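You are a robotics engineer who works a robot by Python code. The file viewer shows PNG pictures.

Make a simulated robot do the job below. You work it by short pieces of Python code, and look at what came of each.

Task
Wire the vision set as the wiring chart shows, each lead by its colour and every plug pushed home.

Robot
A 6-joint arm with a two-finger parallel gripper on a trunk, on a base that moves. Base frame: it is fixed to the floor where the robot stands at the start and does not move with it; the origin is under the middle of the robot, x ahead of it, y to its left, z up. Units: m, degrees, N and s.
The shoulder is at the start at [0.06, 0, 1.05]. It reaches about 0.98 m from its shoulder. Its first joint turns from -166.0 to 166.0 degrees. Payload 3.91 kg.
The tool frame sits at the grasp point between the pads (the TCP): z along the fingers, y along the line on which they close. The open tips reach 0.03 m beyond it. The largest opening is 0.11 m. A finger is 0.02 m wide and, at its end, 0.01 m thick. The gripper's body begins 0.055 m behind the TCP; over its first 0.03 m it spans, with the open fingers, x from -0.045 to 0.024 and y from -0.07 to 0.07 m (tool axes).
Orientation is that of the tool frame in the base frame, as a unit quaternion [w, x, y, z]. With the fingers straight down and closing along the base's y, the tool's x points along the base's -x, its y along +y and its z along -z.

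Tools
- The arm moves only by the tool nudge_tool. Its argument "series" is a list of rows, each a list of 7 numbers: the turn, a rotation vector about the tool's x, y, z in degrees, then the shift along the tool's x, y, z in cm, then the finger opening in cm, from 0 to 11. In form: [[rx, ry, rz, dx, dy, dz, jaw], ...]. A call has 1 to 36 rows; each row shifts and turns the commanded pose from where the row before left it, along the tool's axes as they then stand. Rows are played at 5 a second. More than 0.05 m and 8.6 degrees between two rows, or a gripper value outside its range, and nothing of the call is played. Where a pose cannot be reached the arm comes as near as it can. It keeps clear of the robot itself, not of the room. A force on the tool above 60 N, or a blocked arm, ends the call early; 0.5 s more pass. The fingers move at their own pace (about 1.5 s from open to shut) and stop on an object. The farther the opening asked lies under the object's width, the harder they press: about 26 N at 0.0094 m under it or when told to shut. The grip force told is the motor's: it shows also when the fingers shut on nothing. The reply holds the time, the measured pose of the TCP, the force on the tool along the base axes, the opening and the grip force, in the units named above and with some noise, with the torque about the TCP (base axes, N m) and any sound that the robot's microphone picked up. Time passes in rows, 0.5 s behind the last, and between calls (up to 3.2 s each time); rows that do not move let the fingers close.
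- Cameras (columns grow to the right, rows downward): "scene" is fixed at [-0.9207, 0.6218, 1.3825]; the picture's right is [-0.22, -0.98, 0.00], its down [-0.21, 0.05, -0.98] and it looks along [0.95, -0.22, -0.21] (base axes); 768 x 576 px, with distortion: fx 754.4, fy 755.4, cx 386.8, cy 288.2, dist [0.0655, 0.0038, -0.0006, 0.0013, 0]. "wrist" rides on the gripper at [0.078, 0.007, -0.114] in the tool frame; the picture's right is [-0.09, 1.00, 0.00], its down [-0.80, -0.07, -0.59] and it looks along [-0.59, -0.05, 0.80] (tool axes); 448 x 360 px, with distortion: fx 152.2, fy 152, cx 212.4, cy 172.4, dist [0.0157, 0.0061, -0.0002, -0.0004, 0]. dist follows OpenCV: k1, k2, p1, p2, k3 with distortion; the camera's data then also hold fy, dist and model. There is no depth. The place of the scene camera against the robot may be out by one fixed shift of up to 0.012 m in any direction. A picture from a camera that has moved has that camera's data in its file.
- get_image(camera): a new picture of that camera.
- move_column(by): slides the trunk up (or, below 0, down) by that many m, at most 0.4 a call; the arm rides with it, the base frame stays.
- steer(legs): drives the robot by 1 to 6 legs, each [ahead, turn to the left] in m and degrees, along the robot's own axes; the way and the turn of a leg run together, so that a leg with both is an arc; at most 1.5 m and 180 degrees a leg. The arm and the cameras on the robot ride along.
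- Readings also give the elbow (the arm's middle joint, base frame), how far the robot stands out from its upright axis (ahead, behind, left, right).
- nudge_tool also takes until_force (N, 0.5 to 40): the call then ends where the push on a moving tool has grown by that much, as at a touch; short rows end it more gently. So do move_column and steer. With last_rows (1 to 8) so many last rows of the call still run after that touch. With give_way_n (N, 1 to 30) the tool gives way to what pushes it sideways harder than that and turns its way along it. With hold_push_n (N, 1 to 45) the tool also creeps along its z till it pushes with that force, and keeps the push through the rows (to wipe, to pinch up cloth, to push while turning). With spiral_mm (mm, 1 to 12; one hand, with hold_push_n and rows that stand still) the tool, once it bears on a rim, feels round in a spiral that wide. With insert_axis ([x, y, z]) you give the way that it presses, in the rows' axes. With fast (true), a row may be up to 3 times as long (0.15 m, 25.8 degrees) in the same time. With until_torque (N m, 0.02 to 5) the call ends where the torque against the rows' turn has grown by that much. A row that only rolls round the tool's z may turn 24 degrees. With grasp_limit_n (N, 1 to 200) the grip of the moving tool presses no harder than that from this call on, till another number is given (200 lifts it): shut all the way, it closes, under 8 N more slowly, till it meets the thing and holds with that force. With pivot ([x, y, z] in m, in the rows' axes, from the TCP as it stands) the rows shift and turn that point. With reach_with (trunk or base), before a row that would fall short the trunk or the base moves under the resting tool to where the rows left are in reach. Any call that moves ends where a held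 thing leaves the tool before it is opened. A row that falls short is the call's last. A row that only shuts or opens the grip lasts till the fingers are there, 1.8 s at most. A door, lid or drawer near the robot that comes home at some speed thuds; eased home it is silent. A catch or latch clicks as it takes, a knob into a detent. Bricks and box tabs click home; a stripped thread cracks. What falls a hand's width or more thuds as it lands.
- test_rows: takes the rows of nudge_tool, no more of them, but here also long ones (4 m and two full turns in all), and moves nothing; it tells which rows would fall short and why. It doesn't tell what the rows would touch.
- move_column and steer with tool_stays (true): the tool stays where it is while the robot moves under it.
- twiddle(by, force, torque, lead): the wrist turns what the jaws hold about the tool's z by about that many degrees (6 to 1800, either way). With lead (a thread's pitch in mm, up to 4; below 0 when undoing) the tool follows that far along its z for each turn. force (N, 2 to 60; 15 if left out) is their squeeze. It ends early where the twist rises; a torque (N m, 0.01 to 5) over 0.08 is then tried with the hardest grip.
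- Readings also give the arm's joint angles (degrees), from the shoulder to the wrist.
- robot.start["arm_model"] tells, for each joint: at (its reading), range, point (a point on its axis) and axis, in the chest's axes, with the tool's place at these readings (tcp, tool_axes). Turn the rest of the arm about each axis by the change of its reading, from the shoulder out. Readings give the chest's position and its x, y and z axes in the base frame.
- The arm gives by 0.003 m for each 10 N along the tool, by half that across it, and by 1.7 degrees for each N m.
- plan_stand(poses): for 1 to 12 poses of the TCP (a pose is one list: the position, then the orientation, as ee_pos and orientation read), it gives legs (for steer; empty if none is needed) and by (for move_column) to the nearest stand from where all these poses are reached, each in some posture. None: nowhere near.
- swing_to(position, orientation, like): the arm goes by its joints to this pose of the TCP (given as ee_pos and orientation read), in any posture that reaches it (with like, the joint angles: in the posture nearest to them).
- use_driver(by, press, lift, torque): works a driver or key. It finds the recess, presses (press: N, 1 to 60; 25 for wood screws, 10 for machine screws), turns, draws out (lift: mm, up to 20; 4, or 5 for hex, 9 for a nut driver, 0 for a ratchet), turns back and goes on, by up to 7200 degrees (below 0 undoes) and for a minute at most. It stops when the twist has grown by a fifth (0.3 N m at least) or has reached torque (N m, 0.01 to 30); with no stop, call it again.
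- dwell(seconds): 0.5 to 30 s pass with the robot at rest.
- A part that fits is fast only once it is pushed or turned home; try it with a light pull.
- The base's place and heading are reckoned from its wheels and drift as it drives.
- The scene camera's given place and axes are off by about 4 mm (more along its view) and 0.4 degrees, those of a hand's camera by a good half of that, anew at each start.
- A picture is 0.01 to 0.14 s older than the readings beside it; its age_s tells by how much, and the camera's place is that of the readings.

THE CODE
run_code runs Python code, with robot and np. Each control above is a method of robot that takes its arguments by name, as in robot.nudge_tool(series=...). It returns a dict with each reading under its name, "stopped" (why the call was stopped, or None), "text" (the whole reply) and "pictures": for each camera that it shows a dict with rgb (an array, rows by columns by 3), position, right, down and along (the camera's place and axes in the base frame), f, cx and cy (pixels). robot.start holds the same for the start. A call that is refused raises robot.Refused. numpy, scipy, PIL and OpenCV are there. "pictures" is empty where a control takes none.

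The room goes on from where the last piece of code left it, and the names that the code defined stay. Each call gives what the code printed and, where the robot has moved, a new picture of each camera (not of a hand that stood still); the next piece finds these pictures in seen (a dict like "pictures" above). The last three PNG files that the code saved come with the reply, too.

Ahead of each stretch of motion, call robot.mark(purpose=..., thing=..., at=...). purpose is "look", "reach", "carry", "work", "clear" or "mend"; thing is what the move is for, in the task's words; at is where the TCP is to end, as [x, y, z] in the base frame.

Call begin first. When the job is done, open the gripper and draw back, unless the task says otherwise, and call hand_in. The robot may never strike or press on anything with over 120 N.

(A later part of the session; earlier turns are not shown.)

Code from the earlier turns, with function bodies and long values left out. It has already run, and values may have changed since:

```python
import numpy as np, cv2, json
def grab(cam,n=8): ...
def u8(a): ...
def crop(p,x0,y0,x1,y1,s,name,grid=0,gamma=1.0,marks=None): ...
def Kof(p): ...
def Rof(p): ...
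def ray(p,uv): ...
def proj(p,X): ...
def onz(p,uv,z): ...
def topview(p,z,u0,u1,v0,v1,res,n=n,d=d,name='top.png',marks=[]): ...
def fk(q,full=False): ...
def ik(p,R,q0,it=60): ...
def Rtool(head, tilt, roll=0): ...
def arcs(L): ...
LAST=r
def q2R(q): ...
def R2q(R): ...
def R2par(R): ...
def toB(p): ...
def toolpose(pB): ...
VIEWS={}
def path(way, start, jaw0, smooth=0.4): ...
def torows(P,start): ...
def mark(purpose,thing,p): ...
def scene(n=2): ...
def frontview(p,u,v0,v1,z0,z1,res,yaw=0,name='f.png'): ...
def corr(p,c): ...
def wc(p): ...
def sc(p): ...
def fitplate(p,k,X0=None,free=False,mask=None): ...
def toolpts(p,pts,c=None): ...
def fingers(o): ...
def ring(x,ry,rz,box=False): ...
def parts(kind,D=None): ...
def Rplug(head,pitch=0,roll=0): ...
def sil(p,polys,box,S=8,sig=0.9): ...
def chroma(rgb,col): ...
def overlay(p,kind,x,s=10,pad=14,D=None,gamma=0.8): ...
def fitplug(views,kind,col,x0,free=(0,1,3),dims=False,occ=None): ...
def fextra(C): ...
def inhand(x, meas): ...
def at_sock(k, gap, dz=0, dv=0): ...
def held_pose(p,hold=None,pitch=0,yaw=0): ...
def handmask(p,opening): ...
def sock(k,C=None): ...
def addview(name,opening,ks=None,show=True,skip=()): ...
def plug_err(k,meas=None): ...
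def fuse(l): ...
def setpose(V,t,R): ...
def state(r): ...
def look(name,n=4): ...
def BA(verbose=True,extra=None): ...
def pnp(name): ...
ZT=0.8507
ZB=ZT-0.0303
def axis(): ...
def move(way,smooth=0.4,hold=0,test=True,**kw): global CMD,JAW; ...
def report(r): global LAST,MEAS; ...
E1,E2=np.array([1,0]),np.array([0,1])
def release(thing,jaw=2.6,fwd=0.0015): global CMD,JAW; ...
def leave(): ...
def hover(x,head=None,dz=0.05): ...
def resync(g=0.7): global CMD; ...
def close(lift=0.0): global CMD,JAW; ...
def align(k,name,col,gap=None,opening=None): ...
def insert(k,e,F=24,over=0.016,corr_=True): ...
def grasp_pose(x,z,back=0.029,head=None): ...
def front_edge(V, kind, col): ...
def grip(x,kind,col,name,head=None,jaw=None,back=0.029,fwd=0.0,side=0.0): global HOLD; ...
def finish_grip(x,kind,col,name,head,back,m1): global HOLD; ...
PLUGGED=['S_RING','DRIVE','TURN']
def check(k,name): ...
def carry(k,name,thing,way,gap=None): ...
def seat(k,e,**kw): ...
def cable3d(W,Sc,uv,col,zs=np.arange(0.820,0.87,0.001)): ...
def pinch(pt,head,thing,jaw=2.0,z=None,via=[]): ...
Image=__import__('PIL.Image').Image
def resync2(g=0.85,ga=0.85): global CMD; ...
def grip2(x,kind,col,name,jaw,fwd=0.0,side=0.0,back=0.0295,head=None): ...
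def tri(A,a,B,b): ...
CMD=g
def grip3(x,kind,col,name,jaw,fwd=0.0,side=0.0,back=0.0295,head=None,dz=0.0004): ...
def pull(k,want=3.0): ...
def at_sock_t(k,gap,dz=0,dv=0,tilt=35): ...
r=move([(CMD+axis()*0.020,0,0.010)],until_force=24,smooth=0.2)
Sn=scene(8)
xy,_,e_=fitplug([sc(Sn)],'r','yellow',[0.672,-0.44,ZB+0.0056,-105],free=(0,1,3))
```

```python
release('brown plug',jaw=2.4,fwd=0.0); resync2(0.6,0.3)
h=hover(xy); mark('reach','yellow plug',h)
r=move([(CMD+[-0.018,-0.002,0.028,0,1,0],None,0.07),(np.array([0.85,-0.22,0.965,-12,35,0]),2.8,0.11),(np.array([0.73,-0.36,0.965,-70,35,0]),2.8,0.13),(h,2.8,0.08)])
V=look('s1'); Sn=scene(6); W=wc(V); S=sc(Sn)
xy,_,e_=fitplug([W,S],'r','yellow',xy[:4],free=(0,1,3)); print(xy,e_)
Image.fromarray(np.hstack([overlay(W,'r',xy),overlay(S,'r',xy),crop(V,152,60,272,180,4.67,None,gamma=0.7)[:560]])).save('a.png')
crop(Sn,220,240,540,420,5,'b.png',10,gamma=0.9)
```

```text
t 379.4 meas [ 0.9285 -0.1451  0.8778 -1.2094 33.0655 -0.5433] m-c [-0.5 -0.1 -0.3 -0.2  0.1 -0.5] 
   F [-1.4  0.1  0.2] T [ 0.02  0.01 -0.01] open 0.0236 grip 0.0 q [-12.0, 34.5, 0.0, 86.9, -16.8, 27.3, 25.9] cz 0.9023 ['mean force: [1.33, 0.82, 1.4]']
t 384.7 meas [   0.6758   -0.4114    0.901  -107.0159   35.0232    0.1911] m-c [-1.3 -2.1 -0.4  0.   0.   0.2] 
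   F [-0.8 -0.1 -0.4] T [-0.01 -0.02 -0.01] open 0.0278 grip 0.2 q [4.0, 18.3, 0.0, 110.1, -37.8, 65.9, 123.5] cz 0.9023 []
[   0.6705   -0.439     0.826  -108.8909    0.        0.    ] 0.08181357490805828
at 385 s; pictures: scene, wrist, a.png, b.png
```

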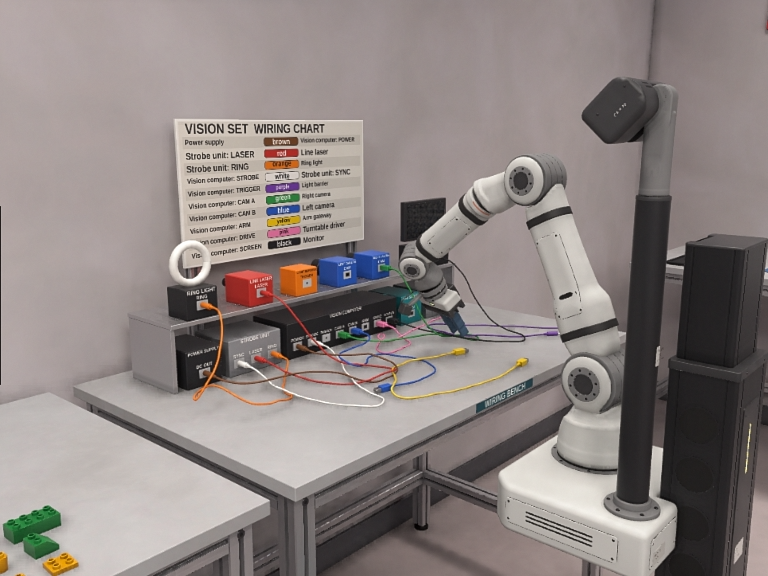

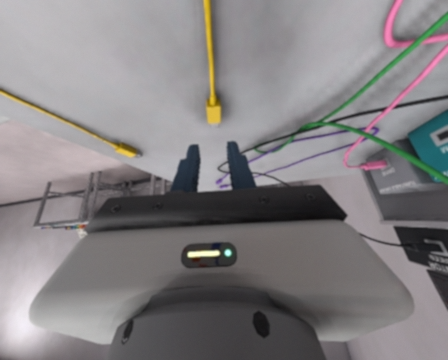

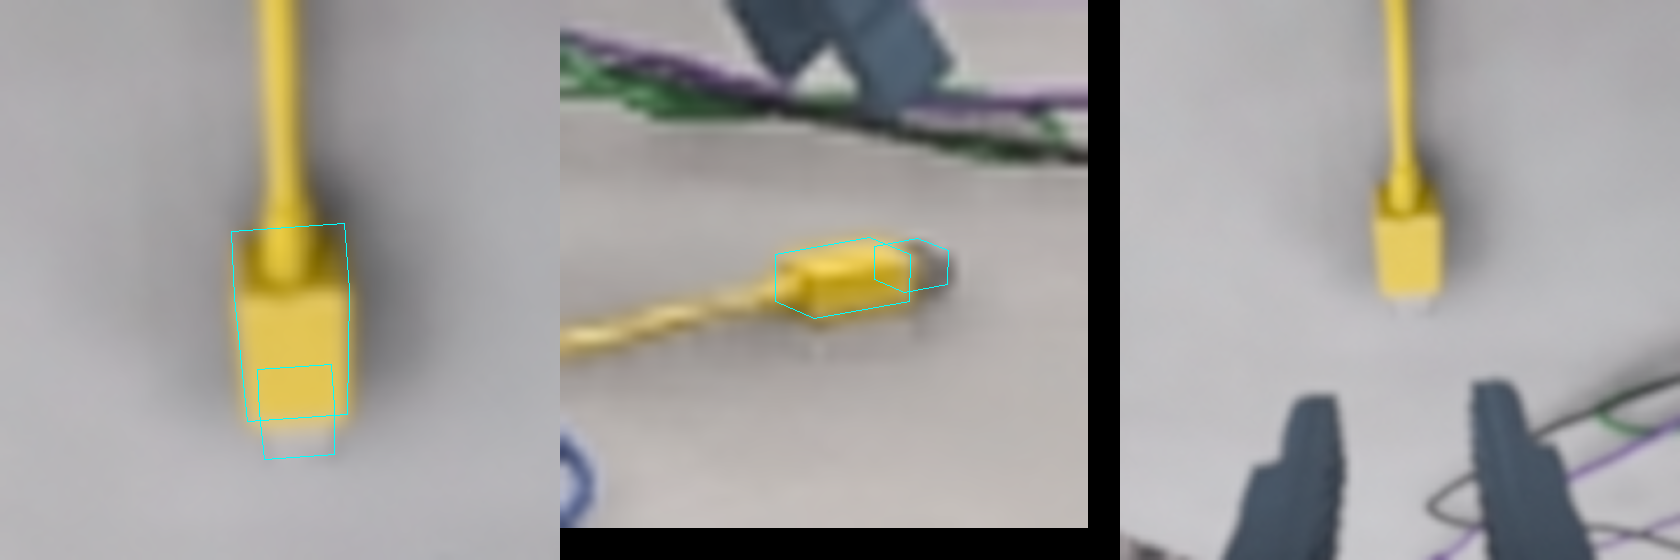

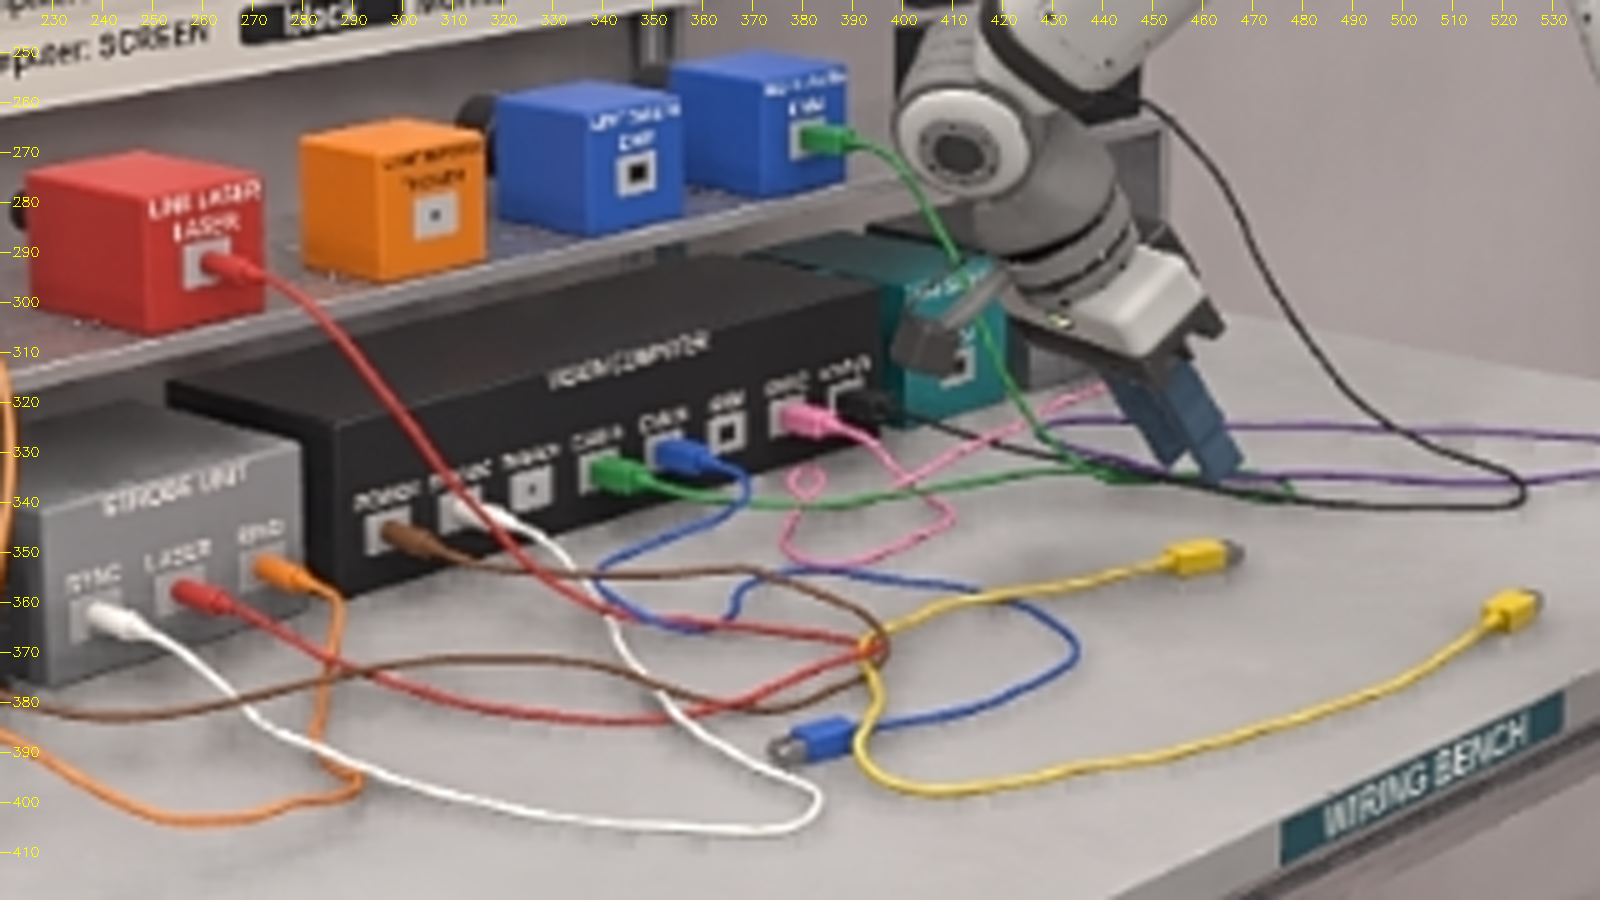

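```python
xy=np.array([0.6703,-0.4398,0.826,-108.7,0,0]); resync2(0.85,0.8)
V=grip3(xy,'r','yellow','s2',2.8,back=0.0295,dz=0.0006)
Image.open('a.png').save('b.png')
assert V is not None and 0.013<LAST['opening']<0.017
err=carry('ARM','s3','yellow plug',[(CMD+[0,0,0.025,0,0,0],0,0.05),(np.array([0.695,-0.405,0.915,-92,35,0]),0,0.09),(np.array([0.755,-0.39,0.94,-50,35,0]),0,0.1),(np.array([0.835,-0.383,0.925,-10,35,0]),0,0.1),(at_sock('ARM',0.035,0.016),0,0.07)])
Image.fromarray(np.hstack([crop(VIEWS[n_],195,130,230,170,12,None,5,gamma=0.7) for n_ in ['i3','n3','s2','s3']])).save('c.png')
```

```text
t 386.4 meas [   0.6804   -0.4099    0.8514 -108.8488   35.1167    0.1425] m-c [ 0.6  1.9  0.1 -0.1  0.1  0.1] 
   F [0.4 0.5 0.6] T [-0.01 -0.01  0.  ] open 0.0278 grip 0.1 q [4.0, 23.5, 0.0, 111.4, -39.2, 61.6, 129.2] cz 0.9023 []
t 387.1 meas [   0.6805   -0.4098    0.8514 -108.7457   34.9758    0.0116] m-c [ 0.7  2.1  0.1 -0.  -0.   0. ] 
   F [-0.4 -0.7 -0.9] T [ 0.01 -0.02  0.02] open 0.0147 grip 25.8 q [4.0, 23.5, 0.0, 111.3, -39.0, 61.7, 128.9] cz 0.9023 ['mean force: [-0.19, 0.04, 0.37]']
HOLD [0.0309 0.0254]
t 392.6 meas [ 0.9039 -0.3851  0.8747 -1.1666 34.6687  0.0497] m-c [ 0.9  1.2  0.2 -0.2 -0.3  0. ] 
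   F [ 0.  -0.3 -0.4] T [ 0.02 -0.05  0.02] open 0.0148 grip 27.0 q [12.1, 31.1, 0.0, 94.0, 17.2, 21.5, -25.0] cz 0.9023 []
TRIGGER(0.4,0.6|5) GATE(0.9,0.7|4)
   ARM: gap 16.2 side 1.1 up 0.1 mm, yaw -0.2 pitch -0.3
   pnp 2 [-0.24 -0.44 -0.48 -0.01  0.01 -0.03]
   ARM: gap 16.5 side 0.7 up -0.4 mm, yaw -0.2 pitch -0.3
at 393 s; pictures: scene, wrist, b.png, a.png, c.png
```

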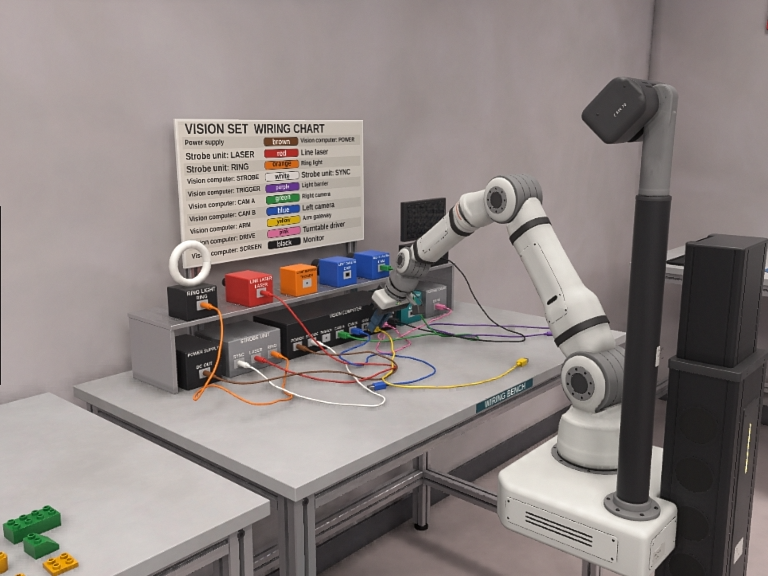

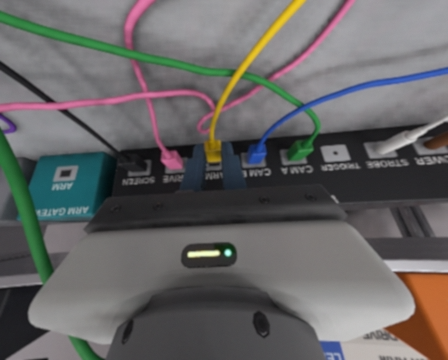

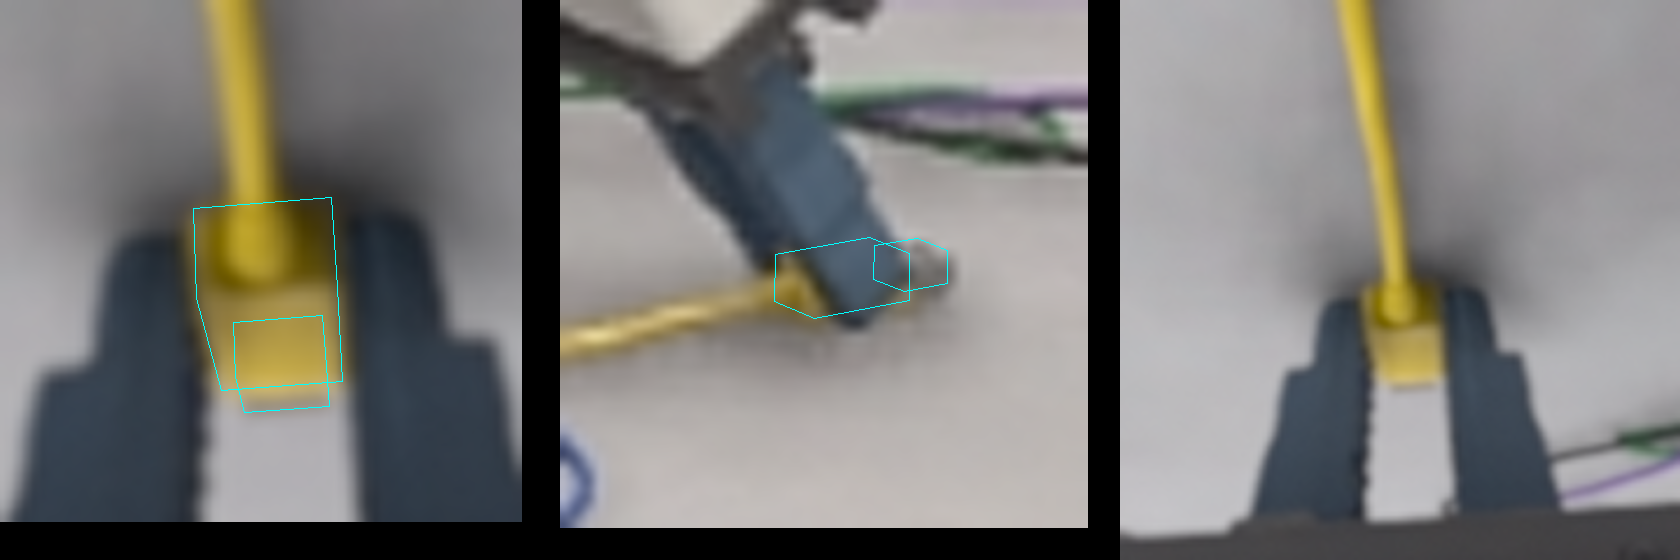

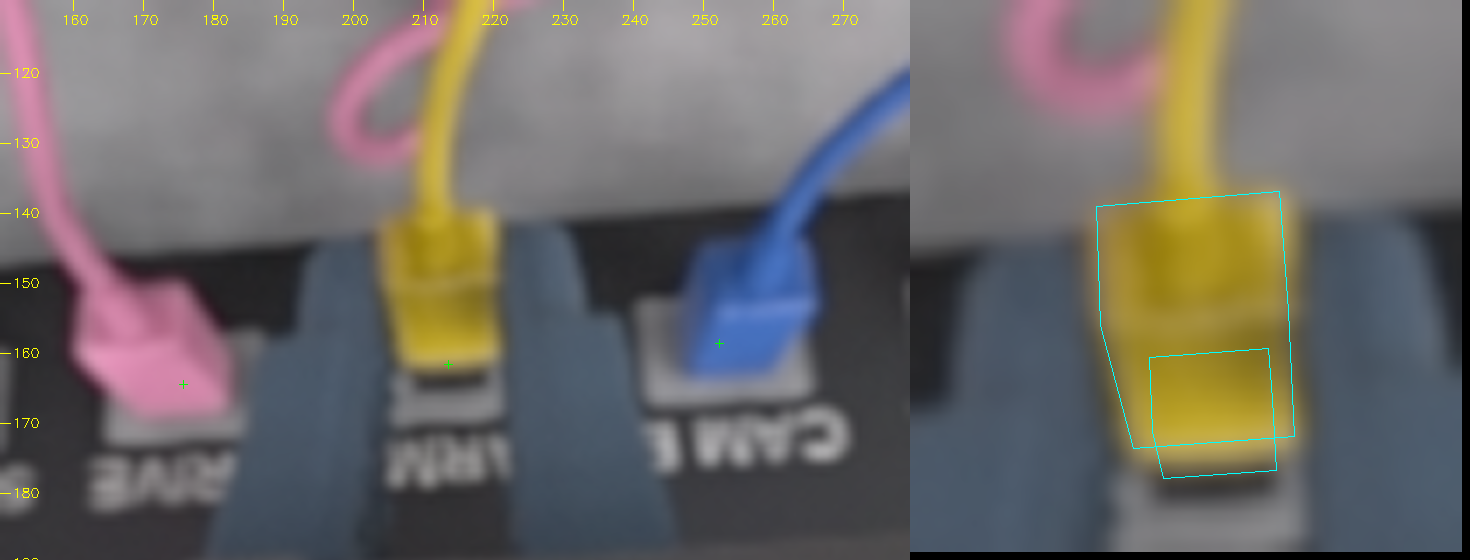

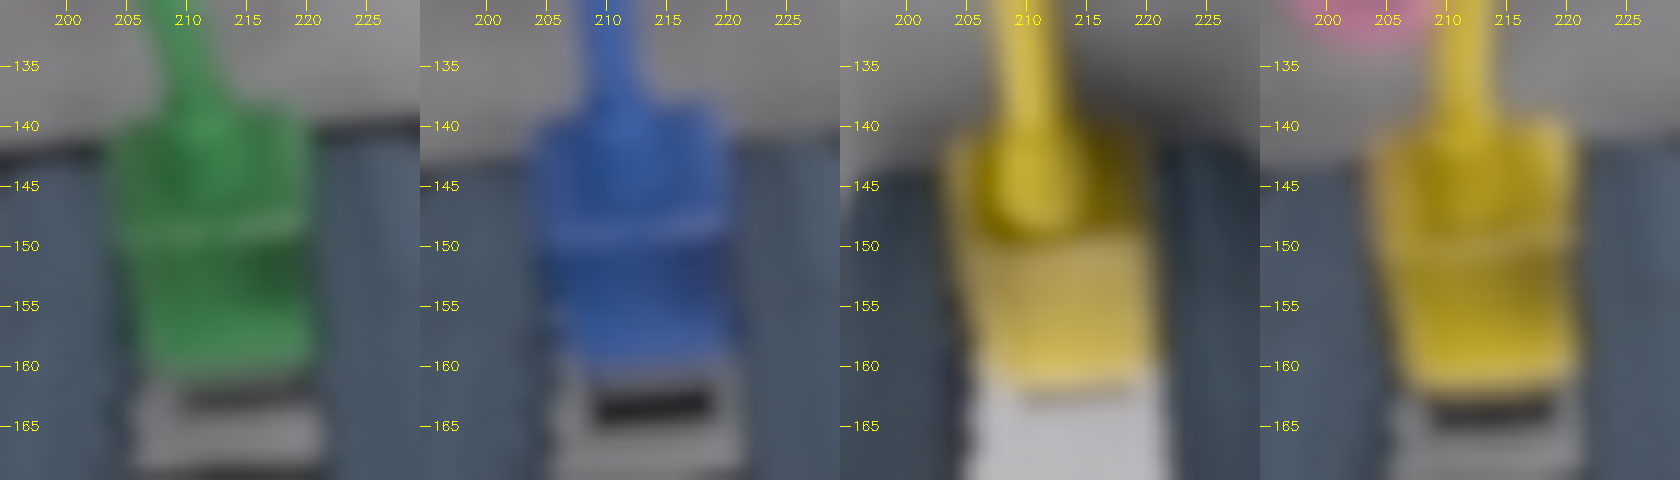

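```python
mark('work','yellow plug',at_sock('ARM',0.0))
ok=seat('ARM',np.array([-16.0,0.5,0.1])); print(ok)
Sn=scene(8); topview(sc(Sn),ZB+0.005,0.42,1.0,-0.88,0.33,0.0007,n=E1,d=E2,name='b.png'); crop(Sn,330,310,540,410,8,'a.png',10,gamma=0.9)
xy,_,e_=fitplug([sc(Sn),wc(VIEWS['r5'])],'r','yellow',[0.517,-0.468,ZB+0.0056,-85],free=(0,1,3)); print(xy,e_)
xy,_,e_=fitplug([sc(Sn)],'r','yellow',xy,free=(0,1,3)); print(xy,e_)
```

```text
t 396.2 meas [ 0.9205 -0.3875  0.875  -1.068  34.3234  0.108 ] m-c [-0.  -0.4  0.7 -0.1 -0.7  0.1] 
   F [-4.8  0.6  1.5] T [ 0.    0.02 -0.01] open 0.0147 grip 25.6 q [11.9, 33.3, 0.0, 90.0, 15.4, 23.6, -23.0] cz 0.9023 ['heard: snap', 'stopped in row 15: the force on the tool changed by as much as was asked; the commanded pose now lies on the r']
   heard: snap
   ARM: gap -0.2 side -0.9 up 0.2 mm, yaw -0.1 pitch -0.7
t 397.3 meas [ 0.9197 -0.3861  0.8735 -1.033  35.2423  0.0204] m-c [ 2.4  1.  -0.8 -0.1  0.2  0. ] 
   F [ 2.9 -1.1  0.9] T [-0.04 -0.08 -0.02] open 0.0147 grip 26.3 q [11.9, 32.9, 0.0, 91.0, 16.6, 22.1, -24.3] cz 0.9007 ['mean force: [2.64, 1.46, -0.02]']
   ARM: gap 0.3 side 0.5 up -0.8 mm, yaw -0.1 pitch 0.2
   PULL 3.0 N
True
[  0.5125  -0.4663   0.826  -86.3273   0.       0.    ] 0.07886574406038788
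[  0.5111  -0.4622   0.826  -83.2155   0.       0.    ] 0.0893816869722103
at 397 s; pictures: scene, wrist, b.png, a.png
```

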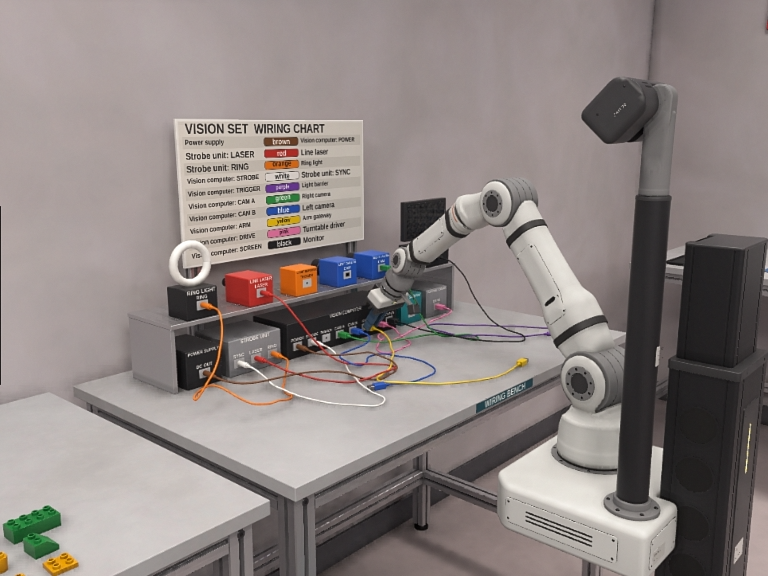

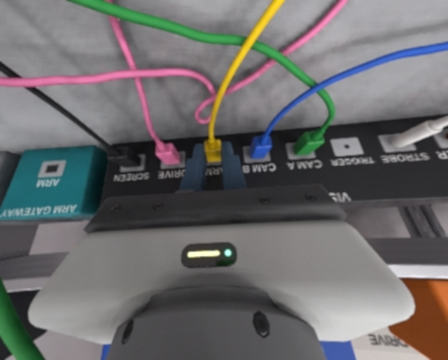

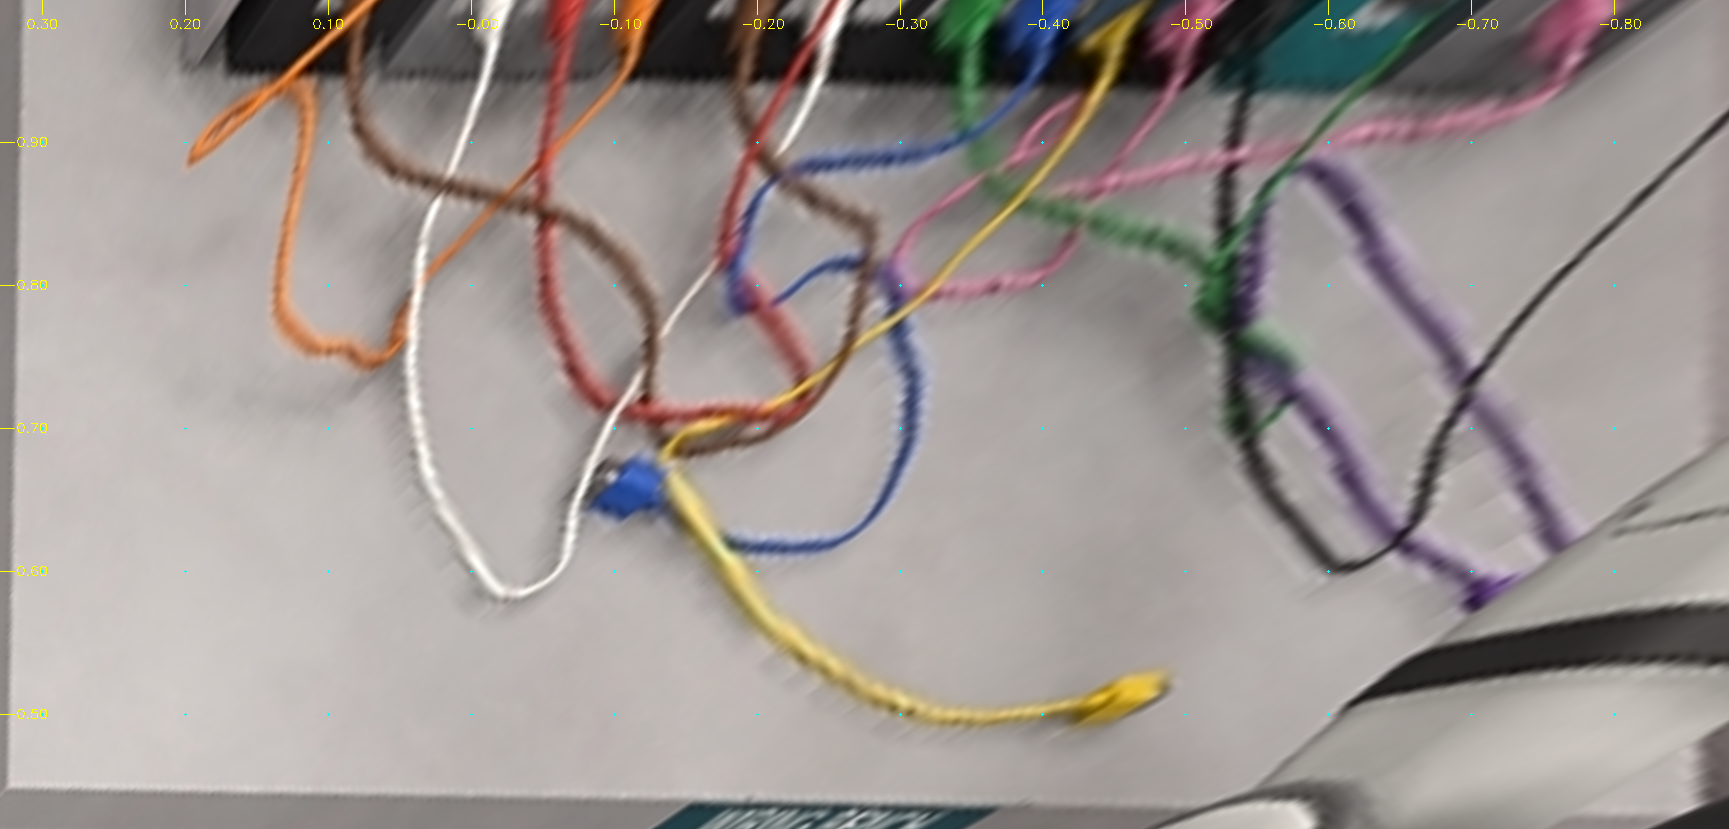

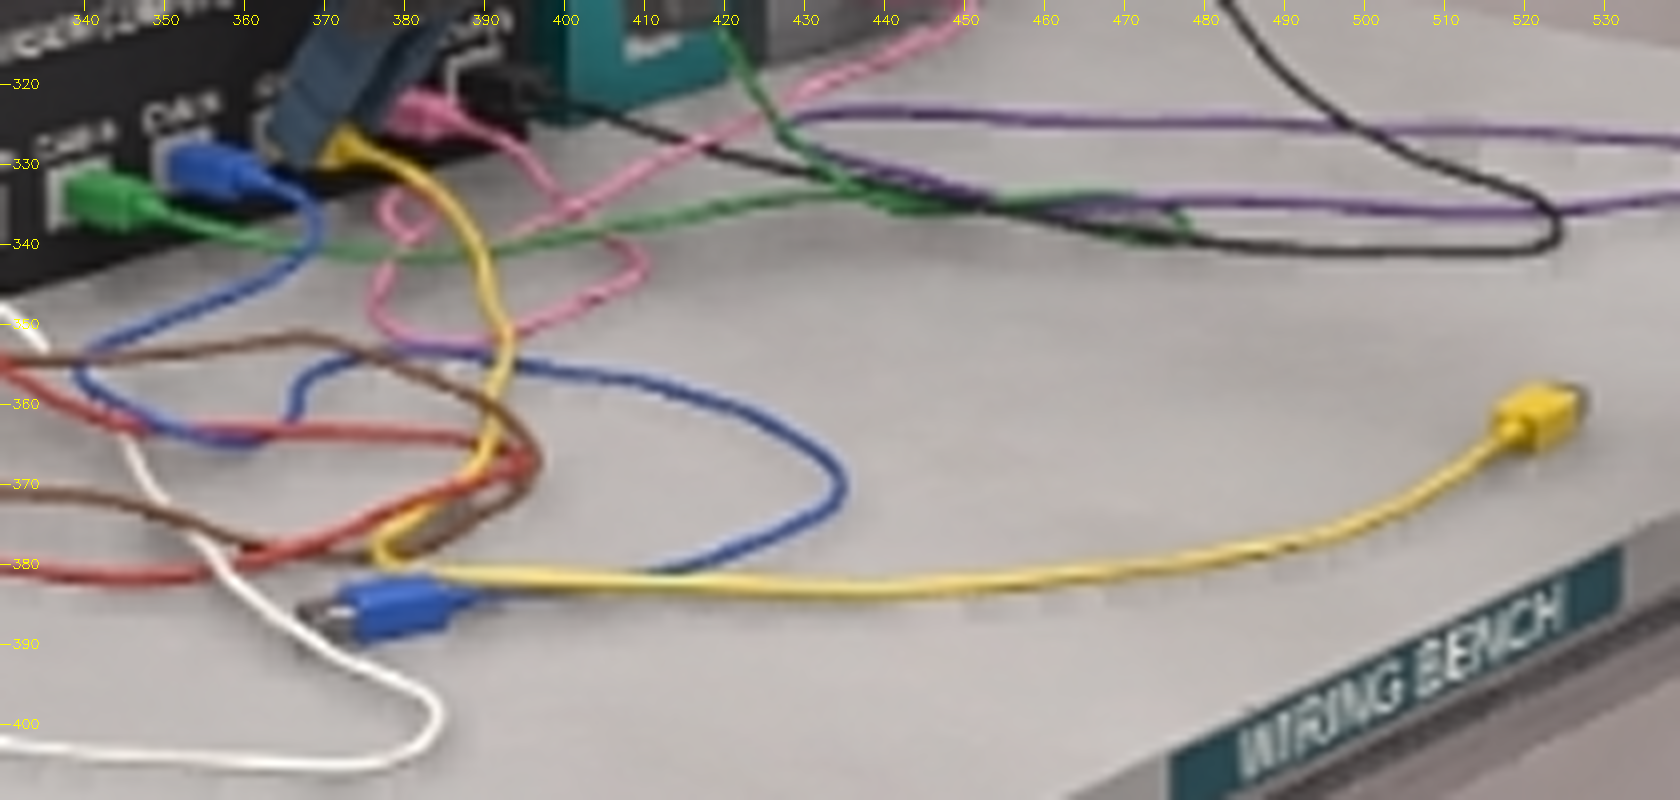

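```python
release('yellow plug',jaw=2.8,fwd=0.0015); resync2(0.6,0.3)
h=np.array([0.785,-0.563,0.90,0,35,0]); mark('reach','purple lead',h)
r=move([(CMD+[-0.025,0.004,0.04,0,0,0],None,0.08),(np.array([0.80,-0.39,0.965,0,35,0]),2.0,0.13),(np.array([0.755,-0.47,0.975,0,35,0]),2.0,0.13),(np.array([0.765,-0.555,0.94,0,35,0]),2.0,0.12),(h,2.0,0.07)])
V=look('t1'); Sn=scene(6); W=wc(V); S=sc(Sn)
crop(V,110,0,330,170,6,'a.png',10,gamma=0.8)
topview(W,ZB+0.002,0.68,0.95,-0.72,-0.44,0.00025,n=E1,d=E2,name='c.png')
```

```text
t 398.2 meas [ 0.92   -0.3861  0.8731 -1.0269 35.2027  0.0302] m-c [ 1.2  1.  -1.2 -0.1  0.2  0. ] 
   F [0.9 0.9 0.4] T [0.02 0.02 0.02] open 0.0278 grip 0.1 q [11.9, 33.0, 0.0, 90.9, 16.6, 22.1, -24.3] cz 0.9007 []
t 402.7 meas [ 0.7846 -0.5627  0.8994 -0.1324 34.8542 -0.1017] m-c [-0.4  0.3 -0.6 -0.1 -0.1 -0.1] 
   F [ 0.9 -0.3  0.6] T [-0.   -0.02  0.  ] open 0.0202 grip 0.0 q [34.5, 24.3, 0.0, 100.8, 38.7, 30.8, -63.8] cz 0.9007 []
at 403 s; pictures: scene, wrist, a.png, c.png
```

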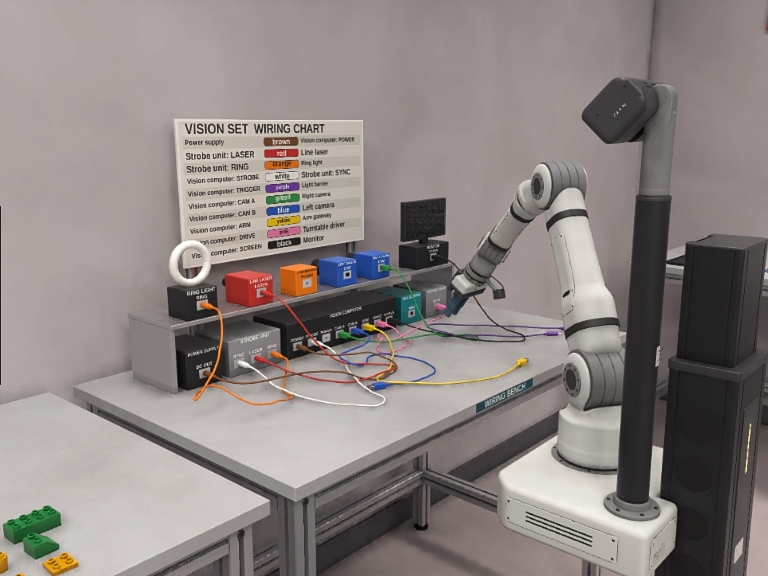

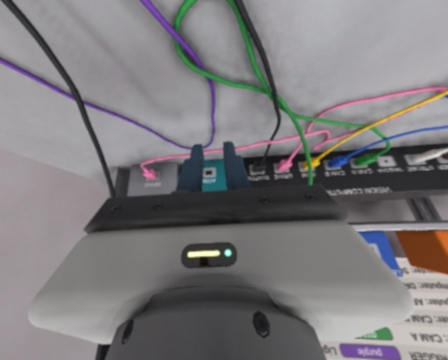

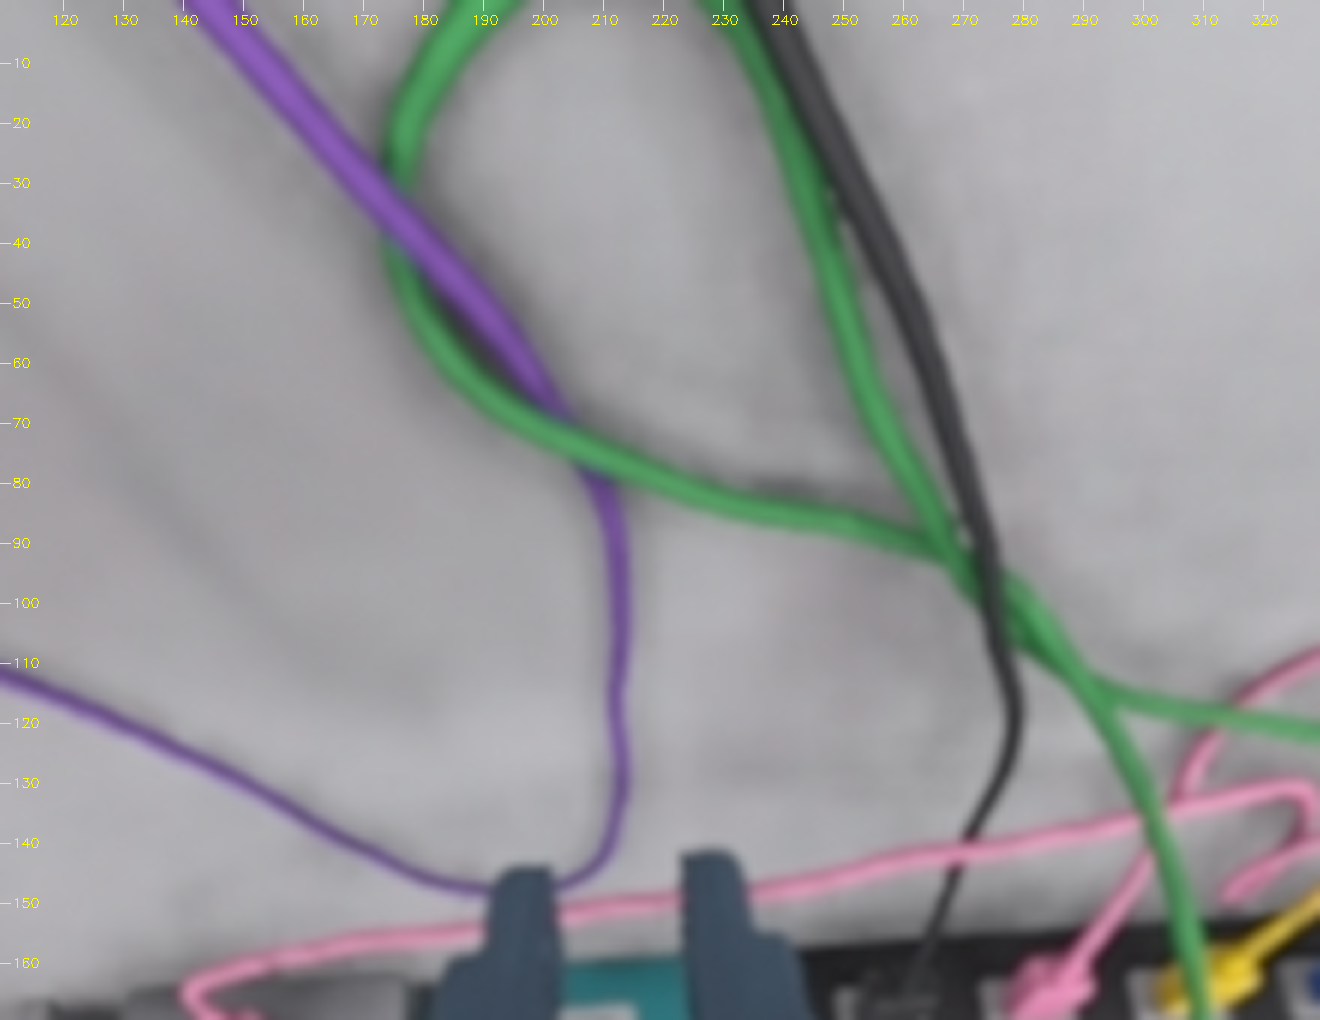

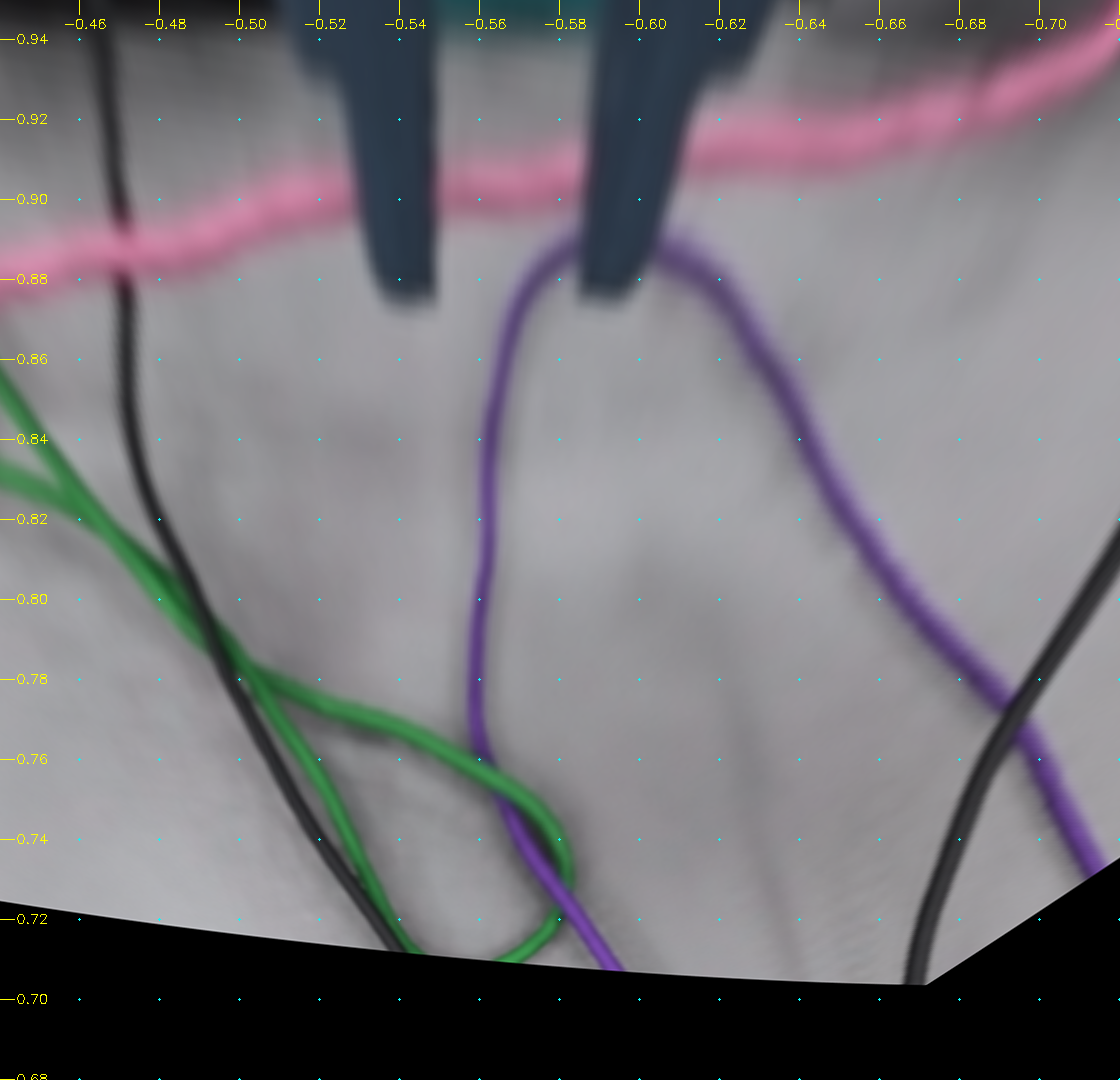

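```python
resync2(0.85,0.7)
g=np.array([0.840-0.009,-0.5625,ZT,-2,35,0]); mark('reach','purple lead',g)
r=move([(g+[-0.006,0,0.018,0,0,0],1.6,0.025),(g+[0,0,0.004,0,0,0],1.6,0.025),(g+[0,0,-0.003,0,0,0],1.6,0.008)],smooth=0.2,until_force=3)
close(lift=-0.0006); V=look('t2')
assert 0.001<LAST['opening']<0.005
mark('work','purple lead',np.array([0.76,-0.57,1.2,0,35,0]))
r=move([(CMD+[-0.004,0,0.03,0,0,0],0,0.03),(np.array([0.79,-0.57,0.99,-2,35,0]),0,0.05)])
V=look('t3'); Sn=scene(4); crop(Sn,380,220,590,380,7,'b.png',10,gamma=0.8)
Image.fromarray(np.hstack([crop(VIEWS[n_],195,125,230,170,12,None,5,gamma=0.6) for n_ in ['r3','t2','t3']])).save('a.png')
```

```text
t 406.7 meas [ 0.8311 -0.5628  0.8502 -2.1219 34.8696  0.1239] m-c [ 0.1 -0.3  2.5 -0.1 -0.1  0.1] 
   F [-1.2  0.5  0.9] T [ 0.02 -0.    0.01] open 0.0165 grip 0.1 q [31.6, 32.5, 0.0, 95.8, 40.0, 26.0, -61.7] cz 0.9007 []
t 407.6 meas [ 0.8304 -0.5616  0.8502 -2.1689 34.9436  0.0031] m-c [-0.6  0.9  3.1 -0.2 -0.1  0. ] 
   F [-0.3 -0.9  3.6] T [-0.06 -0.03  0.04] open 0.0019 grip 26.0 q [31.5, 32.4, 0.0, 96.1, 40.3, 25.7, -62.0] cz 0.9008 []
t 411.8 meas [ 0.7905 -0.5694  0.9897 -2.1117 34.8815  0.0616] m-c [ 0.5  0.6 -0.3 -0.1 -0.1  0.1] 
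   F [ 0.5  0.1 -0.4] T [ 0.    0.02 -0.01] open 0.0017 grip 26.0 q [34.5, 20.2, 0.0, 92.1, 28.0, 40.7, -49.3] cz 0.9007 []
at 412 s; pictures: scene, wrist, b.png, a.png
```

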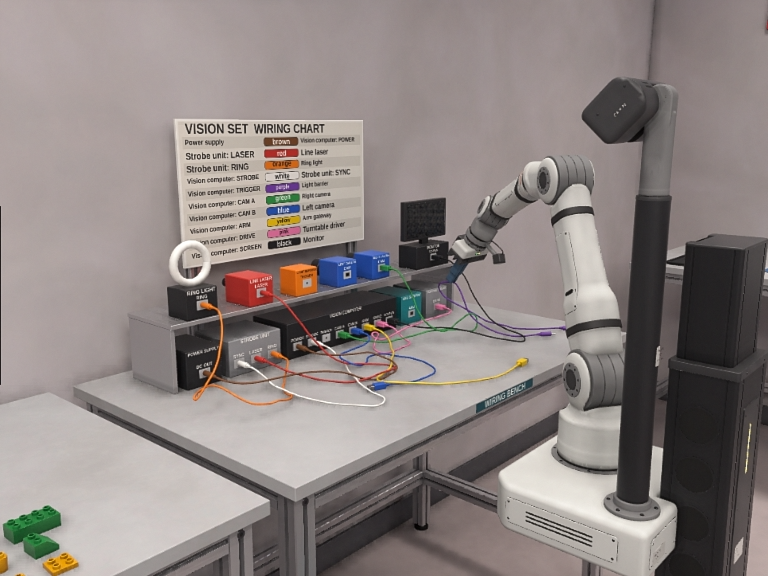

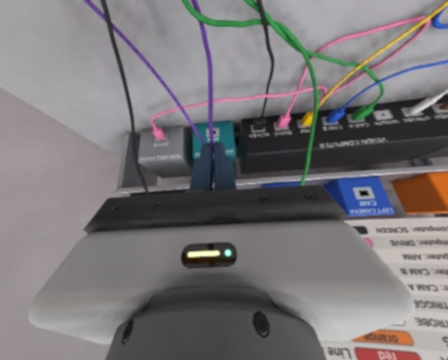

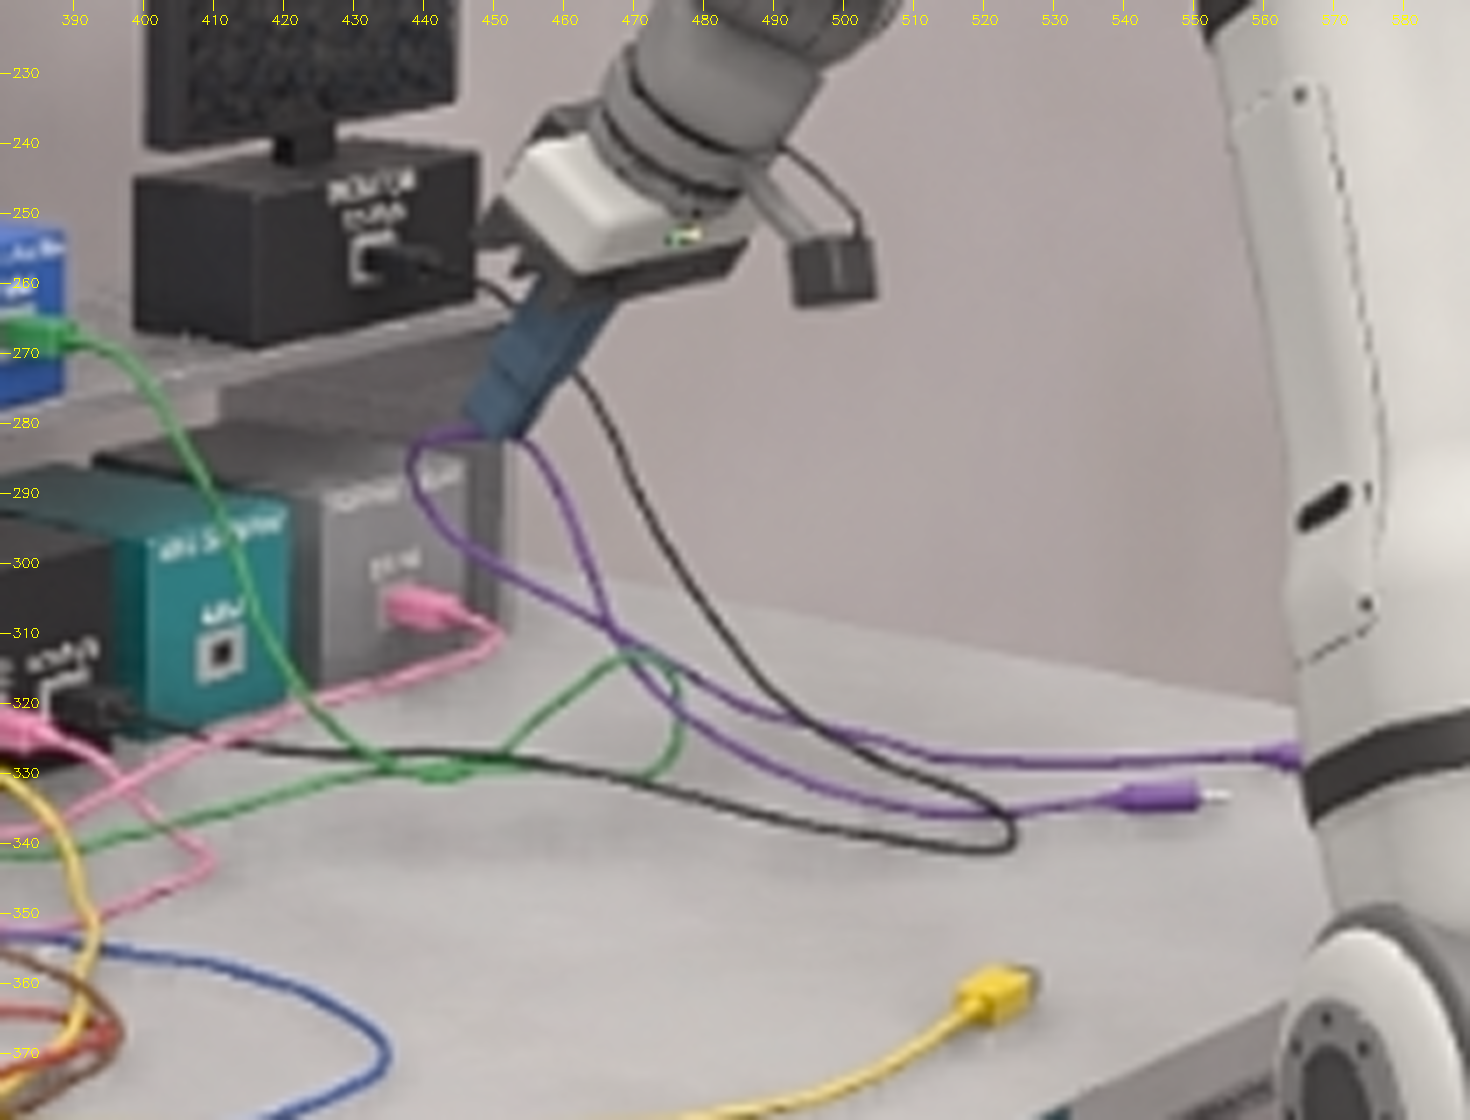

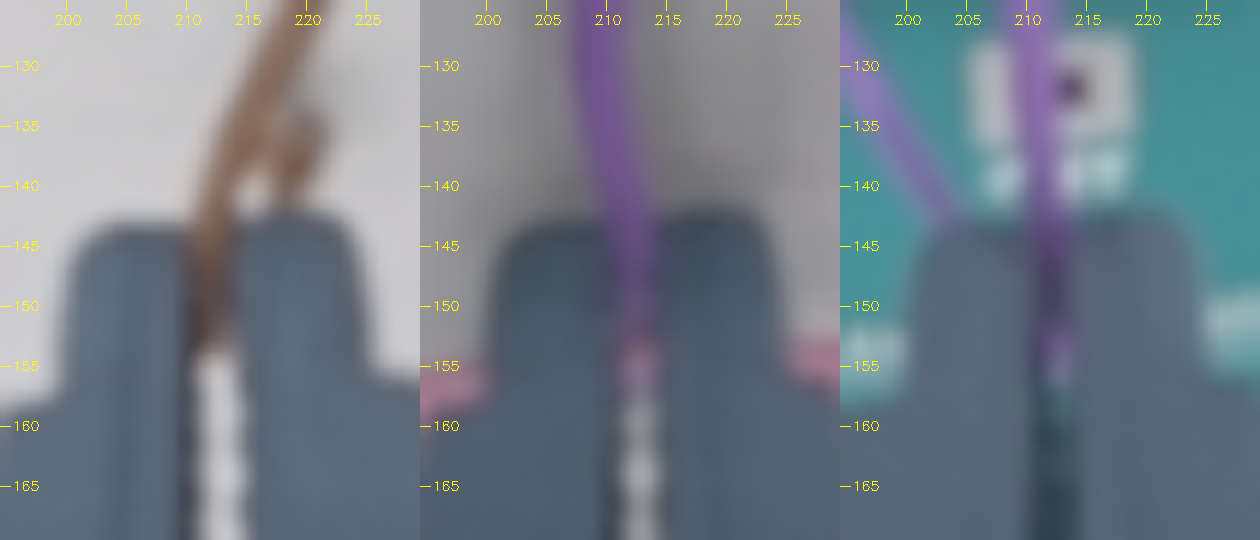

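```python
r=move([(np.array([0.77,-0.565,1.10,-2,35,0]),0,0.05),(np.array([0.755,-0.555,1.19,-2,35,0]),0,0.045)])
V=look('t4'); Sn=scene(4); crop(Sn,380,150,590,380,5,'b.png',10,gamma=0.8); crop(V,60,0,380,200,4,'a.png',20,gamma=0.8)
```

```text
t 416.9 meas [ 0.754  -0.5548  1.1926 -2.1447 34.897   0.0805] m-c [-1.   0.2  2.6 -0.1 -0.1  0.1] 
   F [-0.1  0.2  0.1] T [-0.    0.03 -0.01] open 0.0017 grip 25.7 q [35.5, 13.2, 0.0, 70.4, 19.9, 67.4, -36.1] cz 0.9007 []
at 417 s; pictures: scene, wrist, b.png, a.png
```

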